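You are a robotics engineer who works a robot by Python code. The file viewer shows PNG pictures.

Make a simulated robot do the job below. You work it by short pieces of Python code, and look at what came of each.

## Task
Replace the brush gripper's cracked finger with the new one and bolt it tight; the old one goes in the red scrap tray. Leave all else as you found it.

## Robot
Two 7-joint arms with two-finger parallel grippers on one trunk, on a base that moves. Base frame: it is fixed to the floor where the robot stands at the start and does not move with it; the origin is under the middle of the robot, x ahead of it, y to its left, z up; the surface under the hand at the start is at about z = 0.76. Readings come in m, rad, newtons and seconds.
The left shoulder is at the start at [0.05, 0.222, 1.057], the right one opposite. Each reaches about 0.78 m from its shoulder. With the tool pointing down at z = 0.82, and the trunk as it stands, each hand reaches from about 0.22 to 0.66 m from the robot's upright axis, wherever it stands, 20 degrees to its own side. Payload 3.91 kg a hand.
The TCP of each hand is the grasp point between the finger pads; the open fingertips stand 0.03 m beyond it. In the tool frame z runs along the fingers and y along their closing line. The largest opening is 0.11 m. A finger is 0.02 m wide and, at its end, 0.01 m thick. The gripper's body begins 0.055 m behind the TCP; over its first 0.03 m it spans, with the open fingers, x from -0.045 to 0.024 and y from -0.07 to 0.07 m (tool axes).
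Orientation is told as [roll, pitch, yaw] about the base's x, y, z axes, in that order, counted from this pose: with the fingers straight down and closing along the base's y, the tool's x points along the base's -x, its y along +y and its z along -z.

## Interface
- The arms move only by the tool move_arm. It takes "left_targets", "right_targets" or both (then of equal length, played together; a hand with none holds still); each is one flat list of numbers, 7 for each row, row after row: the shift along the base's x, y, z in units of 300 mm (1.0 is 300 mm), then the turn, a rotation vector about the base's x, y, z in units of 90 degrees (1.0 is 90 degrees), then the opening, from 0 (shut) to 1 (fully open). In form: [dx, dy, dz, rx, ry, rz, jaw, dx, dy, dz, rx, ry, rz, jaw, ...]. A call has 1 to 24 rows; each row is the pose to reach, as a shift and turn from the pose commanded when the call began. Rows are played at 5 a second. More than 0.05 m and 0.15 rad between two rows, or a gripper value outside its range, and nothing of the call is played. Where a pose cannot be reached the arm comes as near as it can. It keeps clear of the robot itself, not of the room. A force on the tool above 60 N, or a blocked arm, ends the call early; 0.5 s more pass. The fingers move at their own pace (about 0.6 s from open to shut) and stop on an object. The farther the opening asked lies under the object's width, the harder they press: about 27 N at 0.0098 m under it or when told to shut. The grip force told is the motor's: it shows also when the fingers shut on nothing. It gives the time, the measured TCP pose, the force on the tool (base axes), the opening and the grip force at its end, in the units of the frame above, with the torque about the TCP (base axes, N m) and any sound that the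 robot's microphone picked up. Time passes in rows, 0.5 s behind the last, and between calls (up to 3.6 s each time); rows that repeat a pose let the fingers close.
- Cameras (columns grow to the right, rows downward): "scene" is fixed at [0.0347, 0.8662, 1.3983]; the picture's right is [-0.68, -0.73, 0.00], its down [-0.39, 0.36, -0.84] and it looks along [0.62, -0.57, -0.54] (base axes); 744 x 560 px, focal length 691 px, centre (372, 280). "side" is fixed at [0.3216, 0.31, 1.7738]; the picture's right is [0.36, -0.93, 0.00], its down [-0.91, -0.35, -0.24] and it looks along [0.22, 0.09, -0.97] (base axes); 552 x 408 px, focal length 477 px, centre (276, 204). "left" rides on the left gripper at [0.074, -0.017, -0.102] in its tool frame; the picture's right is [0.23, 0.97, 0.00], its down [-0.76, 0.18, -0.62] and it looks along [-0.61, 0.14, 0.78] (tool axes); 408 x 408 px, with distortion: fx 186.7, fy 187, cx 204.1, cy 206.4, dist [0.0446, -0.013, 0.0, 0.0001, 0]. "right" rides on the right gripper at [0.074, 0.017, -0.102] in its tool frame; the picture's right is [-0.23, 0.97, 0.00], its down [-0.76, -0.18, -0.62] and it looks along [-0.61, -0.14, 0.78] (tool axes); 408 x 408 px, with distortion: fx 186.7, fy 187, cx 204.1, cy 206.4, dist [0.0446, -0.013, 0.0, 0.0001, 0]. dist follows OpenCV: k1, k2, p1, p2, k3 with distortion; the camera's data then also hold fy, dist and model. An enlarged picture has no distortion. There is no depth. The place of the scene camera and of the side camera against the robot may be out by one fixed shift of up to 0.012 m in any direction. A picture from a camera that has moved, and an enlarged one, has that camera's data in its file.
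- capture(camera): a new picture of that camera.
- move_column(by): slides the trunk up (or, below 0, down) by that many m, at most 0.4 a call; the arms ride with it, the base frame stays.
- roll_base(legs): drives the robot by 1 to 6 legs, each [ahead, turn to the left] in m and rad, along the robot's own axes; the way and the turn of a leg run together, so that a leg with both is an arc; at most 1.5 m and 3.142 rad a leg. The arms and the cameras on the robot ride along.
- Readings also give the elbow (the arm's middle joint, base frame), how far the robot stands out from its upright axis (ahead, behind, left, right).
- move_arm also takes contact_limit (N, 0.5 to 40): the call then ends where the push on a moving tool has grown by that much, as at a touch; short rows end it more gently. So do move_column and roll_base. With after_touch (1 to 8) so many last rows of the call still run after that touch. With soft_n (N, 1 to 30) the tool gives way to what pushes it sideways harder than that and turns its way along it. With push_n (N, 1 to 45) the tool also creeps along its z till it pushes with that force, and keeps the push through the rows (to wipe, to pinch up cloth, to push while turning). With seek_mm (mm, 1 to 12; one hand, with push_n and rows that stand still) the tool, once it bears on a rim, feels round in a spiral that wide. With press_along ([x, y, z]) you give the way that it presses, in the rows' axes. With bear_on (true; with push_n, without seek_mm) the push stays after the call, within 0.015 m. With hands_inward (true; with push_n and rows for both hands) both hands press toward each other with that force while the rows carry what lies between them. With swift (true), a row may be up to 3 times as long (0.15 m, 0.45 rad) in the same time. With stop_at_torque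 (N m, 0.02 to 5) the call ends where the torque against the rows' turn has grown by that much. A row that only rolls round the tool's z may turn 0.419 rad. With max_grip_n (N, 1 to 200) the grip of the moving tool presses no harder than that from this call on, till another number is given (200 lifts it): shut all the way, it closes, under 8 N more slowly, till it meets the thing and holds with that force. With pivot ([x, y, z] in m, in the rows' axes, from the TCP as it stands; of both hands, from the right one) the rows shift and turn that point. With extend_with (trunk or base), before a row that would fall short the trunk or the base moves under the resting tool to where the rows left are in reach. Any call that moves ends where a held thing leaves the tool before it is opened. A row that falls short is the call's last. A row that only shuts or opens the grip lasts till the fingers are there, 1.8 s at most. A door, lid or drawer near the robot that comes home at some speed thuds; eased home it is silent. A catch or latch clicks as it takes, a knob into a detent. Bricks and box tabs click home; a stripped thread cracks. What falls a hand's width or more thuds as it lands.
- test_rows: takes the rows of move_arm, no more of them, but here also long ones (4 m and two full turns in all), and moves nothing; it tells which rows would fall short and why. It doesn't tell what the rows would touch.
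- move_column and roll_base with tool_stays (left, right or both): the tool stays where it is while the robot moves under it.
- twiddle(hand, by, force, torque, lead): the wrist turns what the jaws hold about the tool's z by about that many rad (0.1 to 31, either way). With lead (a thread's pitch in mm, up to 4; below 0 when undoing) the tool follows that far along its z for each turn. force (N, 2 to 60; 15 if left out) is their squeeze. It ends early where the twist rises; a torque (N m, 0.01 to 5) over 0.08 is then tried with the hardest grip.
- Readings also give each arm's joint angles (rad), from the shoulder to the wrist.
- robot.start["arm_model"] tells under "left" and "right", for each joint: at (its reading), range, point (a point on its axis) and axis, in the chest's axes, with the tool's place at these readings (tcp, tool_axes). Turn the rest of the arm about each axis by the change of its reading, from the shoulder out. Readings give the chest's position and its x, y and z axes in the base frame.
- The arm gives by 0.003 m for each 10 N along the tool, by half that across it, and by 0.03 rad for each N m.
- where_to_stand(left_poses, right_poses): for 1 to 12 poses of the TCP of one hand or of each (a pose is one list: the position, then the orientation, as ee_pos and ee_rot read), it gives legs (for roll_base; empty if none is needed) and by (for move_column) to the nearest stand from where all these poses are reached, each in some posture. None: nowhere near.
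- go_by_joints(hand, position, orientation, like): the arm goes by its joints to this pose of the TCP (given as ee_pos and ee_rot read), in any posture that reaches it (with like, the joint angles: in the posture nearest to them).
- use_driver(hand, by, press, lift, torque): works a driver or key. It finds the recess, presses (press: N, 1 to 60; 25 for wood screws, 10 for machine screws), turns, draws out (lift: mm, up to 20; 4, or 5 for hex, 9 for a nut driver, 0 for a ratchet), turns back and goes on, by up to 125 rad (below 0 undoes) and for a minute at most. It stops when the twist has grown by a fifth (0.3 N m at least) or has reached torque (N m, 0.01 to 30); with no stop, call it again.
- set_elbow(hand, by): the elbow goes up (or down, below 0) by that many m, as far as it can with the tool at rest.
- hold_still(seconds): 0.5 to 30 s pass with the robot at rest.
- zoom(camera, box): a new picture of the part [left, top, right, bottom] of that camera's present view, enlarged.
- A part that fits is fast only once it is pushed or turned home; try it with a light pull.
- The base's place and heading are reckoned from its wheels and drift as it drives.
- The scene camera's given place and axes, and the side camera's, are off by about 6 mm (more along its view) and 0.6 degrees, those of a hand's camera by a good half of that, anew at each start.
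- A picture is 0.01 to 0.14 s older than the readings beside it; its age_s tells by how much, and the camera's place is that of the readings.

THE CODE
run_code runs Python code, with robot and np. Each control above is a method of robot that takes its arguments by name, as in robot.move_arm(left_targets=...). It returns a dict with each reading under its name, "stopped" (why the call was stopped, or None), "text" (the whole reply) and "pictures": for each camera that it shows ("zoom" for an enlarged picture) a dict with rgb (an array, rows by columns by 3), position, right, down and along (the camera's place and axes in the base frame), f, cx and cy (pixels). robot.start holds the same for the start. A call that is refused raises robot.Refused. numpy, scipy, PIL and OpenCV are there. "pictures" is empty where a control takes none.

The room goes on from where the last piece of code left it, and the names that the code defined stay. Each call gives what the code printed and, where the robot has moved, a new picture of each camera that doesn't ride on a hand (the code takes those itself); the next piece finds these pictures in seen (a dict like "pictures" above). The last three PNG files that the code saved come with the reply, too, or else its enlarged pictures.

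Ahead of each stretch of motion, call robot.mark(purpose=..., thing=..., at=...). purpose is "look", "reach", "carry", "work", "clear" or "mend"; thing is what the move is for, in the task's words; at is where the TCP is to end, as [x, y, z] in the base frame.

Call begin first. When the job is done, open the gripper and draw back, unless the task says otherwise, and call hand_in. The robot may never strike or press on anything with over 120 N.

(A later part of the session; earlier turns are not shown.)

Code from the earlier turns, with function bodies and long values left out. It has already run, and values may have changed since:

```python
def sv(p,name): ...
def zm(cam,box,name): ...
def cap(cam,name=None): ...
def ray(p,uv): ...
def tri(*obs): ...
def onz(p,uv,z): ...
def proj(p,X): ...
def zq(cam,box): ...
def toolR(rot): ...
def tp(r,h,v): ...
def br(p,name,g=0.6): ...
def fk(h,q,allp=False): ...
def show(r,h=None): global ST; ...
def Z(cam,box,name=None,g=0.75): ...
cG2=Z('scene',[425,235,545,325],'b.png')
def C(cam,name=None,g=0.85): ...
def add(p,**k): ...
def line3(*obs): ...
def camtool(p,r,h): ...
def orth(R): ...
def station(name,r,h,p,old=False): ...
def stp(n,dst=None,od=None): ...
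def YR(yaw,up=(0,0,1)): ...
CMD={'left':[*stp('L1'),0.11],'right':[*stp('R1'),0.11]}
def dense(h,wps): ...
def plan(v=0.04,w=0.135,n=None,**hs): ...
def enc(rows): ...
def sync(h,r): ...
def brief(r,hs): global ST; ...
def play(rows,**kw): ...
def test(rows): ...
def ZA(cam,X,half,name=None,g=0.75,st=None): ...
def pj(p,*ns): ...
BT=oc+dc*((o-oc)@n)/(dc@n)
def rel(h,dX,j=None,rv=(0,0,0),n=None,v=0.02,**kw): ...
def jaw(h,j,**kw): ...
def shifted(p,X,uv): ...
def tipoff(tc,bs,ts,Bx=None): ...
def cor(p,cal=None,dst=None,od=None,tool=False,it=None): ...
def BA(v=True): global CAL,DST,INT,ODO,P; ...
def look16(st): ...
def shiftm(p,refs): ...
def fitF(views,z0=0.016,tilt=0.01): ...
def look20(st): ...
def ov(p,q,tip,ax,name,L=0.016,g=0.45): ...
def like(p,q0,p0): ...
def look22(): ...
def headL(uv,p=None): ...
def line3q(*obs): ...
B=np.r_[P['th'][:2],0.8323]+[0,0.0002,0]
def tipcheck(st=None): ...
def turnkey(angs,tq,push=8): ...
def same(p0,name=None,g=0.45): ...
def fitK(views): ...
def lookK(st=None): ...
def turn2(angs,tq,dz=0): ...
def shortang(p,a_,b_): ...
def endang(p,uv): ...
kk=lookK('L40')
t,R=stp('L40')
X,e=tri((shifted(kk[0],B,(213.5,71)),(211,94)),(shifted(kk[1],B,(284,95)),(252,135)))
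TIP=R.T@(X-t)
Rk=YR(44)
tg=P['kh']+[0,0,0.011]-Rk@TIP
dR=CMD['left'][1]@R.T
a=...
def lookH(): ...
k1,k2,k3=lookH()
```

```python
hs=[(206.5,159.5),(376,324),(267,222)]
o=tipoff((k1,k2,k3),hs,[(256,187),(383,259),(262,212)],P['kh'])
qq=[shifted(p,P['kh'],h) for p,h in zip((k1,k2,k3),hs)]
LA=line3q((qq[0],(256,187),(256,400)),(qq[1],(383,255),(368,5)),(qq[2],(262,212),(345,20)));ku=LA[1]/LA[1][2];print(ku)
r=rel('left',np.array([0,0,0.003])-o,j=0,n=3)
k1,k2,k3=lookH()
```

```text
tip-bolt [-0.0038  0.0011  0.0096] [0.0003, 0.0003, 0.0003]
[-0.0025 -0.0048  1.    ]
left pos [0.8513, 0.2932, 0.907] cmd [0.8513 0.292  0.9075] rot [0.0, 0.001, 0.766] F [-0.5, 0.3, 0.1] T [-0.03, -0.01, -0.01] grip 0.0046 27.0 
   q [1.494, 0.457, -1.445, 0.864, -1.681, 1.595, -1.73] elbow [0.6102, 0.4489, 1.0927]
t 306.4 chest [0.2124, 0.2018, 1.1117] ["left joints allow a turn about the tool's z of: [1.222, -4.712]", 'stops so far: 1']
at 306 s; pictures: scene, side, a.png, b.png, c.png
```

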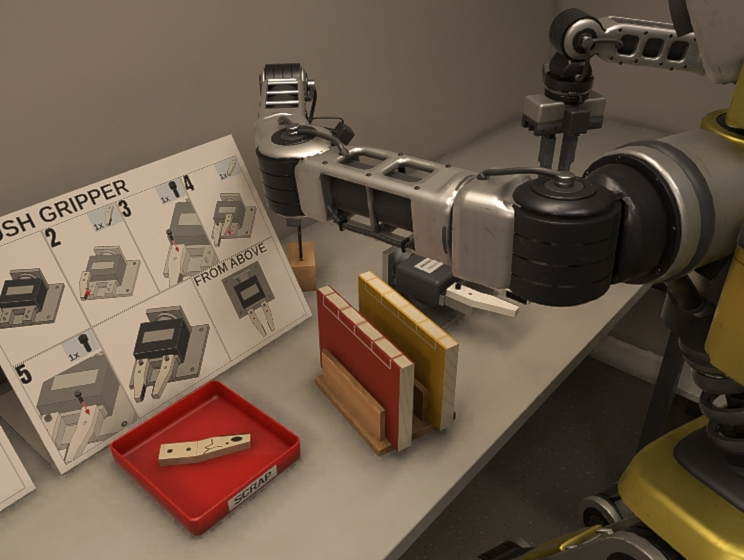

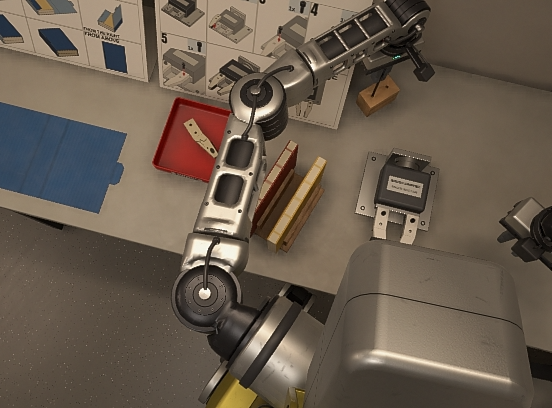

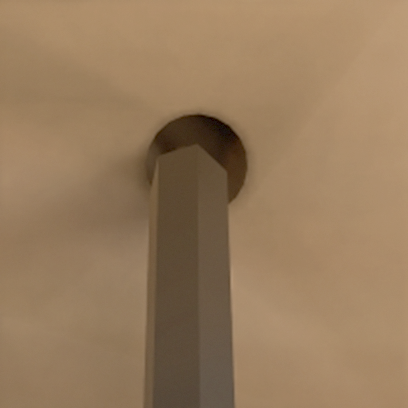

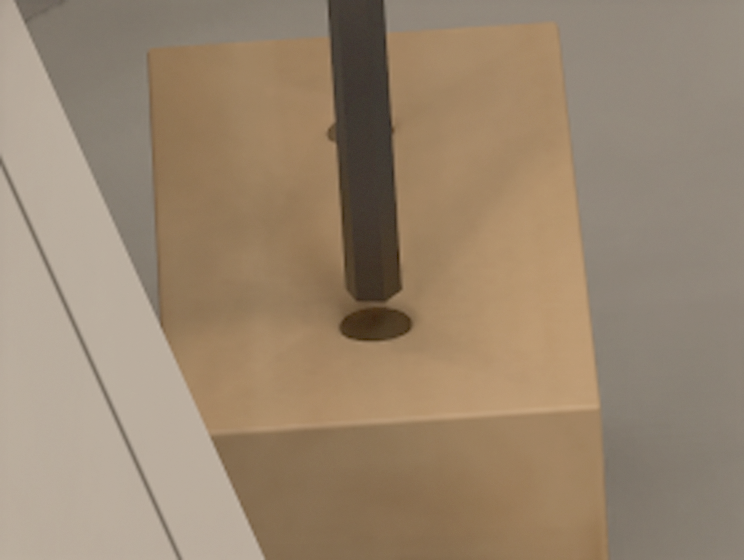

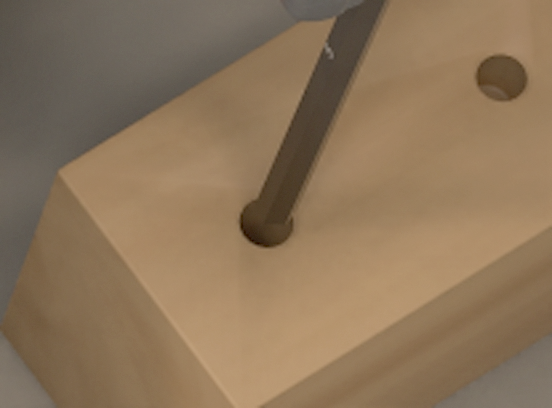

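```python
o=tipoff((k1,k2,k3),[(196.5,163),(376,324),(267,222)],[(189,179),(374,289),(275,211)],P['kh']);c=-o*[1,1,0]*0.7
r=play({'left':np.array([[c[0],c[1],z,0,0,0,0] for z in(-0.001,-0.004,-0.008,-0.016,-0.026,-0.036,-0.042,-0.045)])},contact_limit=4)
if r['left_ee_pos'][2]<0.868:
    robot.mark(purpose='clear',thing='hex key',at=[0.73,0.28,1.0])
    r=jaw('left',0.02)
    t,R,_=CMD['left'];t2,R2,_=CMD['right']
    a=plan(v=0.028,left=[(t+[0,0,0.04],R,0.024),(t+[-0.03,-0.012,0.085],R,0.04),((0.73,0.28,1.0),R,0.11)],right=[(t2+[-0.02,-0.02,0.02],R2,0.11)])
    r=play(a)
```

```text
tip-bolt [ 0.0003 -0.0004  0.0037] [0.0001, 0.0002, 0.0003]
left pos [0.8512, 0.2943, 0.8619] cmd [0.8512 0.2923 0.8625] rot [0.0, 0.002, 0.767] F [-0.4, 0.0, -0.6] T [-0.02, -0.02, -0.01] grip 0.0046 27.1 
   q [1.419, 0.445, -1.461, 0.834, -1.7, 1.511, -1.745] elbow [0.6069, 0.4471, 1.0717]
t 308.9 chest [0.2124, 0.2018, 1.1117] ["left joints allow a turn about the tool's z of: [1.222, -4.712]", 'stops so far: 1']
left pos [0.8513, 0.2943, 0.8619] cmd [0.8512 0.2923 0.8625] rot [0.0, 0.002, 0.767] F [-1.0, -0.2, -0.3] T [-0.01, 0.02, 0.03] grip 0.0195 0.1 
   q [1.419, 0.445, -1.461, 0.834, -1.7, 1.511, -1.745] elbow [0.6069, 0.4471, 1.0717]
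t 309.5 chest [0.2124, 0.2018, 1.1117] ["left joints allow a turn about the tool's z of: [1.222, -4.712]", 'stops so far: 1']
left pos [0.7301, 0.281, 1.0008] cmd [0.73 0.28 1.  ] rot [0.001, -0.006, 0.766] F [0.5, 0.2, -0.1] T [-0.01, 0.01, 0.03] grip 0.1095 0.0 
   q [1.606, 0.714, -1.358, 1.58, -1.546, 1.81, -1.26] elbow [0.5884, 0.5245, 1.125]
right pos [0.5699, -0.0455, 0.9904] cmd [ 0.57  -0.045  0.99 ] rot [-0.006, 0.013, 2.708] F [-0.7, 0.4, -0.4] T [0.01, 0.0, -0.01] grip 0.11 0.1 
   q [1.62, 0.745, -1.393, 1.922, -1.477, 1.747, 1.379] elbow [0.3882, -0.2645, 1.1256]
t 311.8 chest [0.2124, 0.2018, 1.1117] ["left joints allow a turn about the tool's z of: [1.745, -4.189]", "right joints allow a turn about the tool's z of: [1.571, -4.363]", 'stops so far: 1']
at 312 s; pictures: scene, side
```

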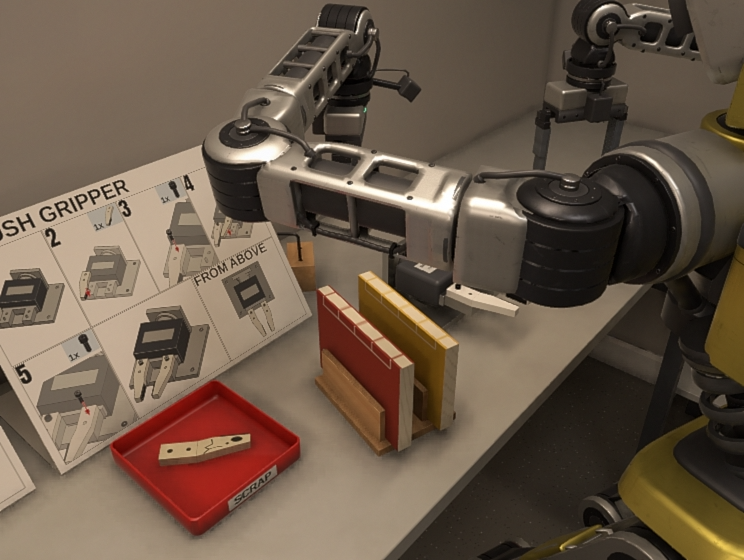

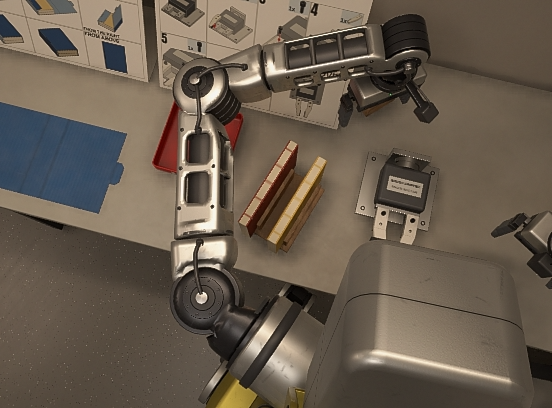

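```python
p=same(cG2,'a.png',0.7)
p=ZA('left',P['kh']+[0,0,0.02],40,'b.png')
p=ZA('right',P['dow']+[-0.01,-0.03,0],60,'c.png')
```

```text
at 312 s; pictures: a.png, b.png, c.png
```

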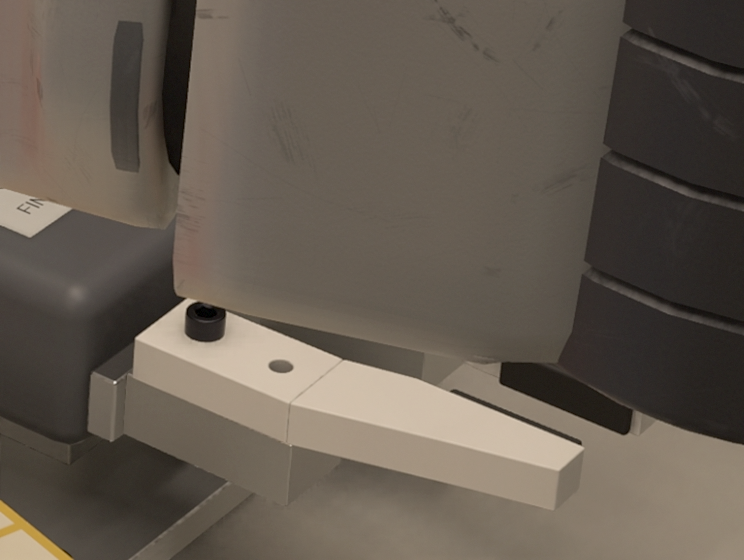

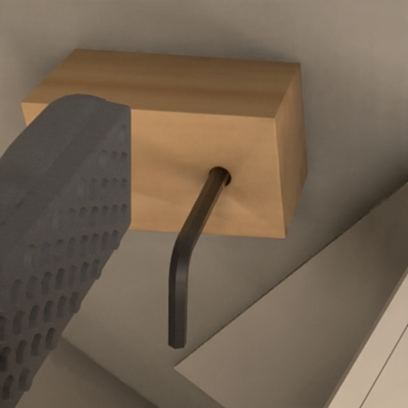

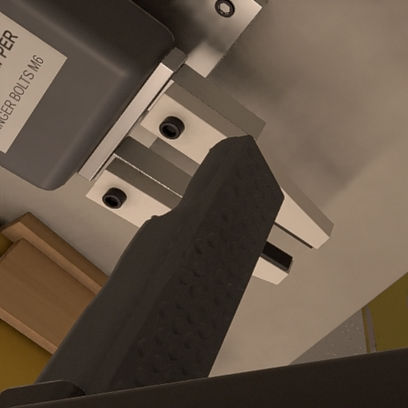

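Request:
hand_in()

```text
Handed in.
```

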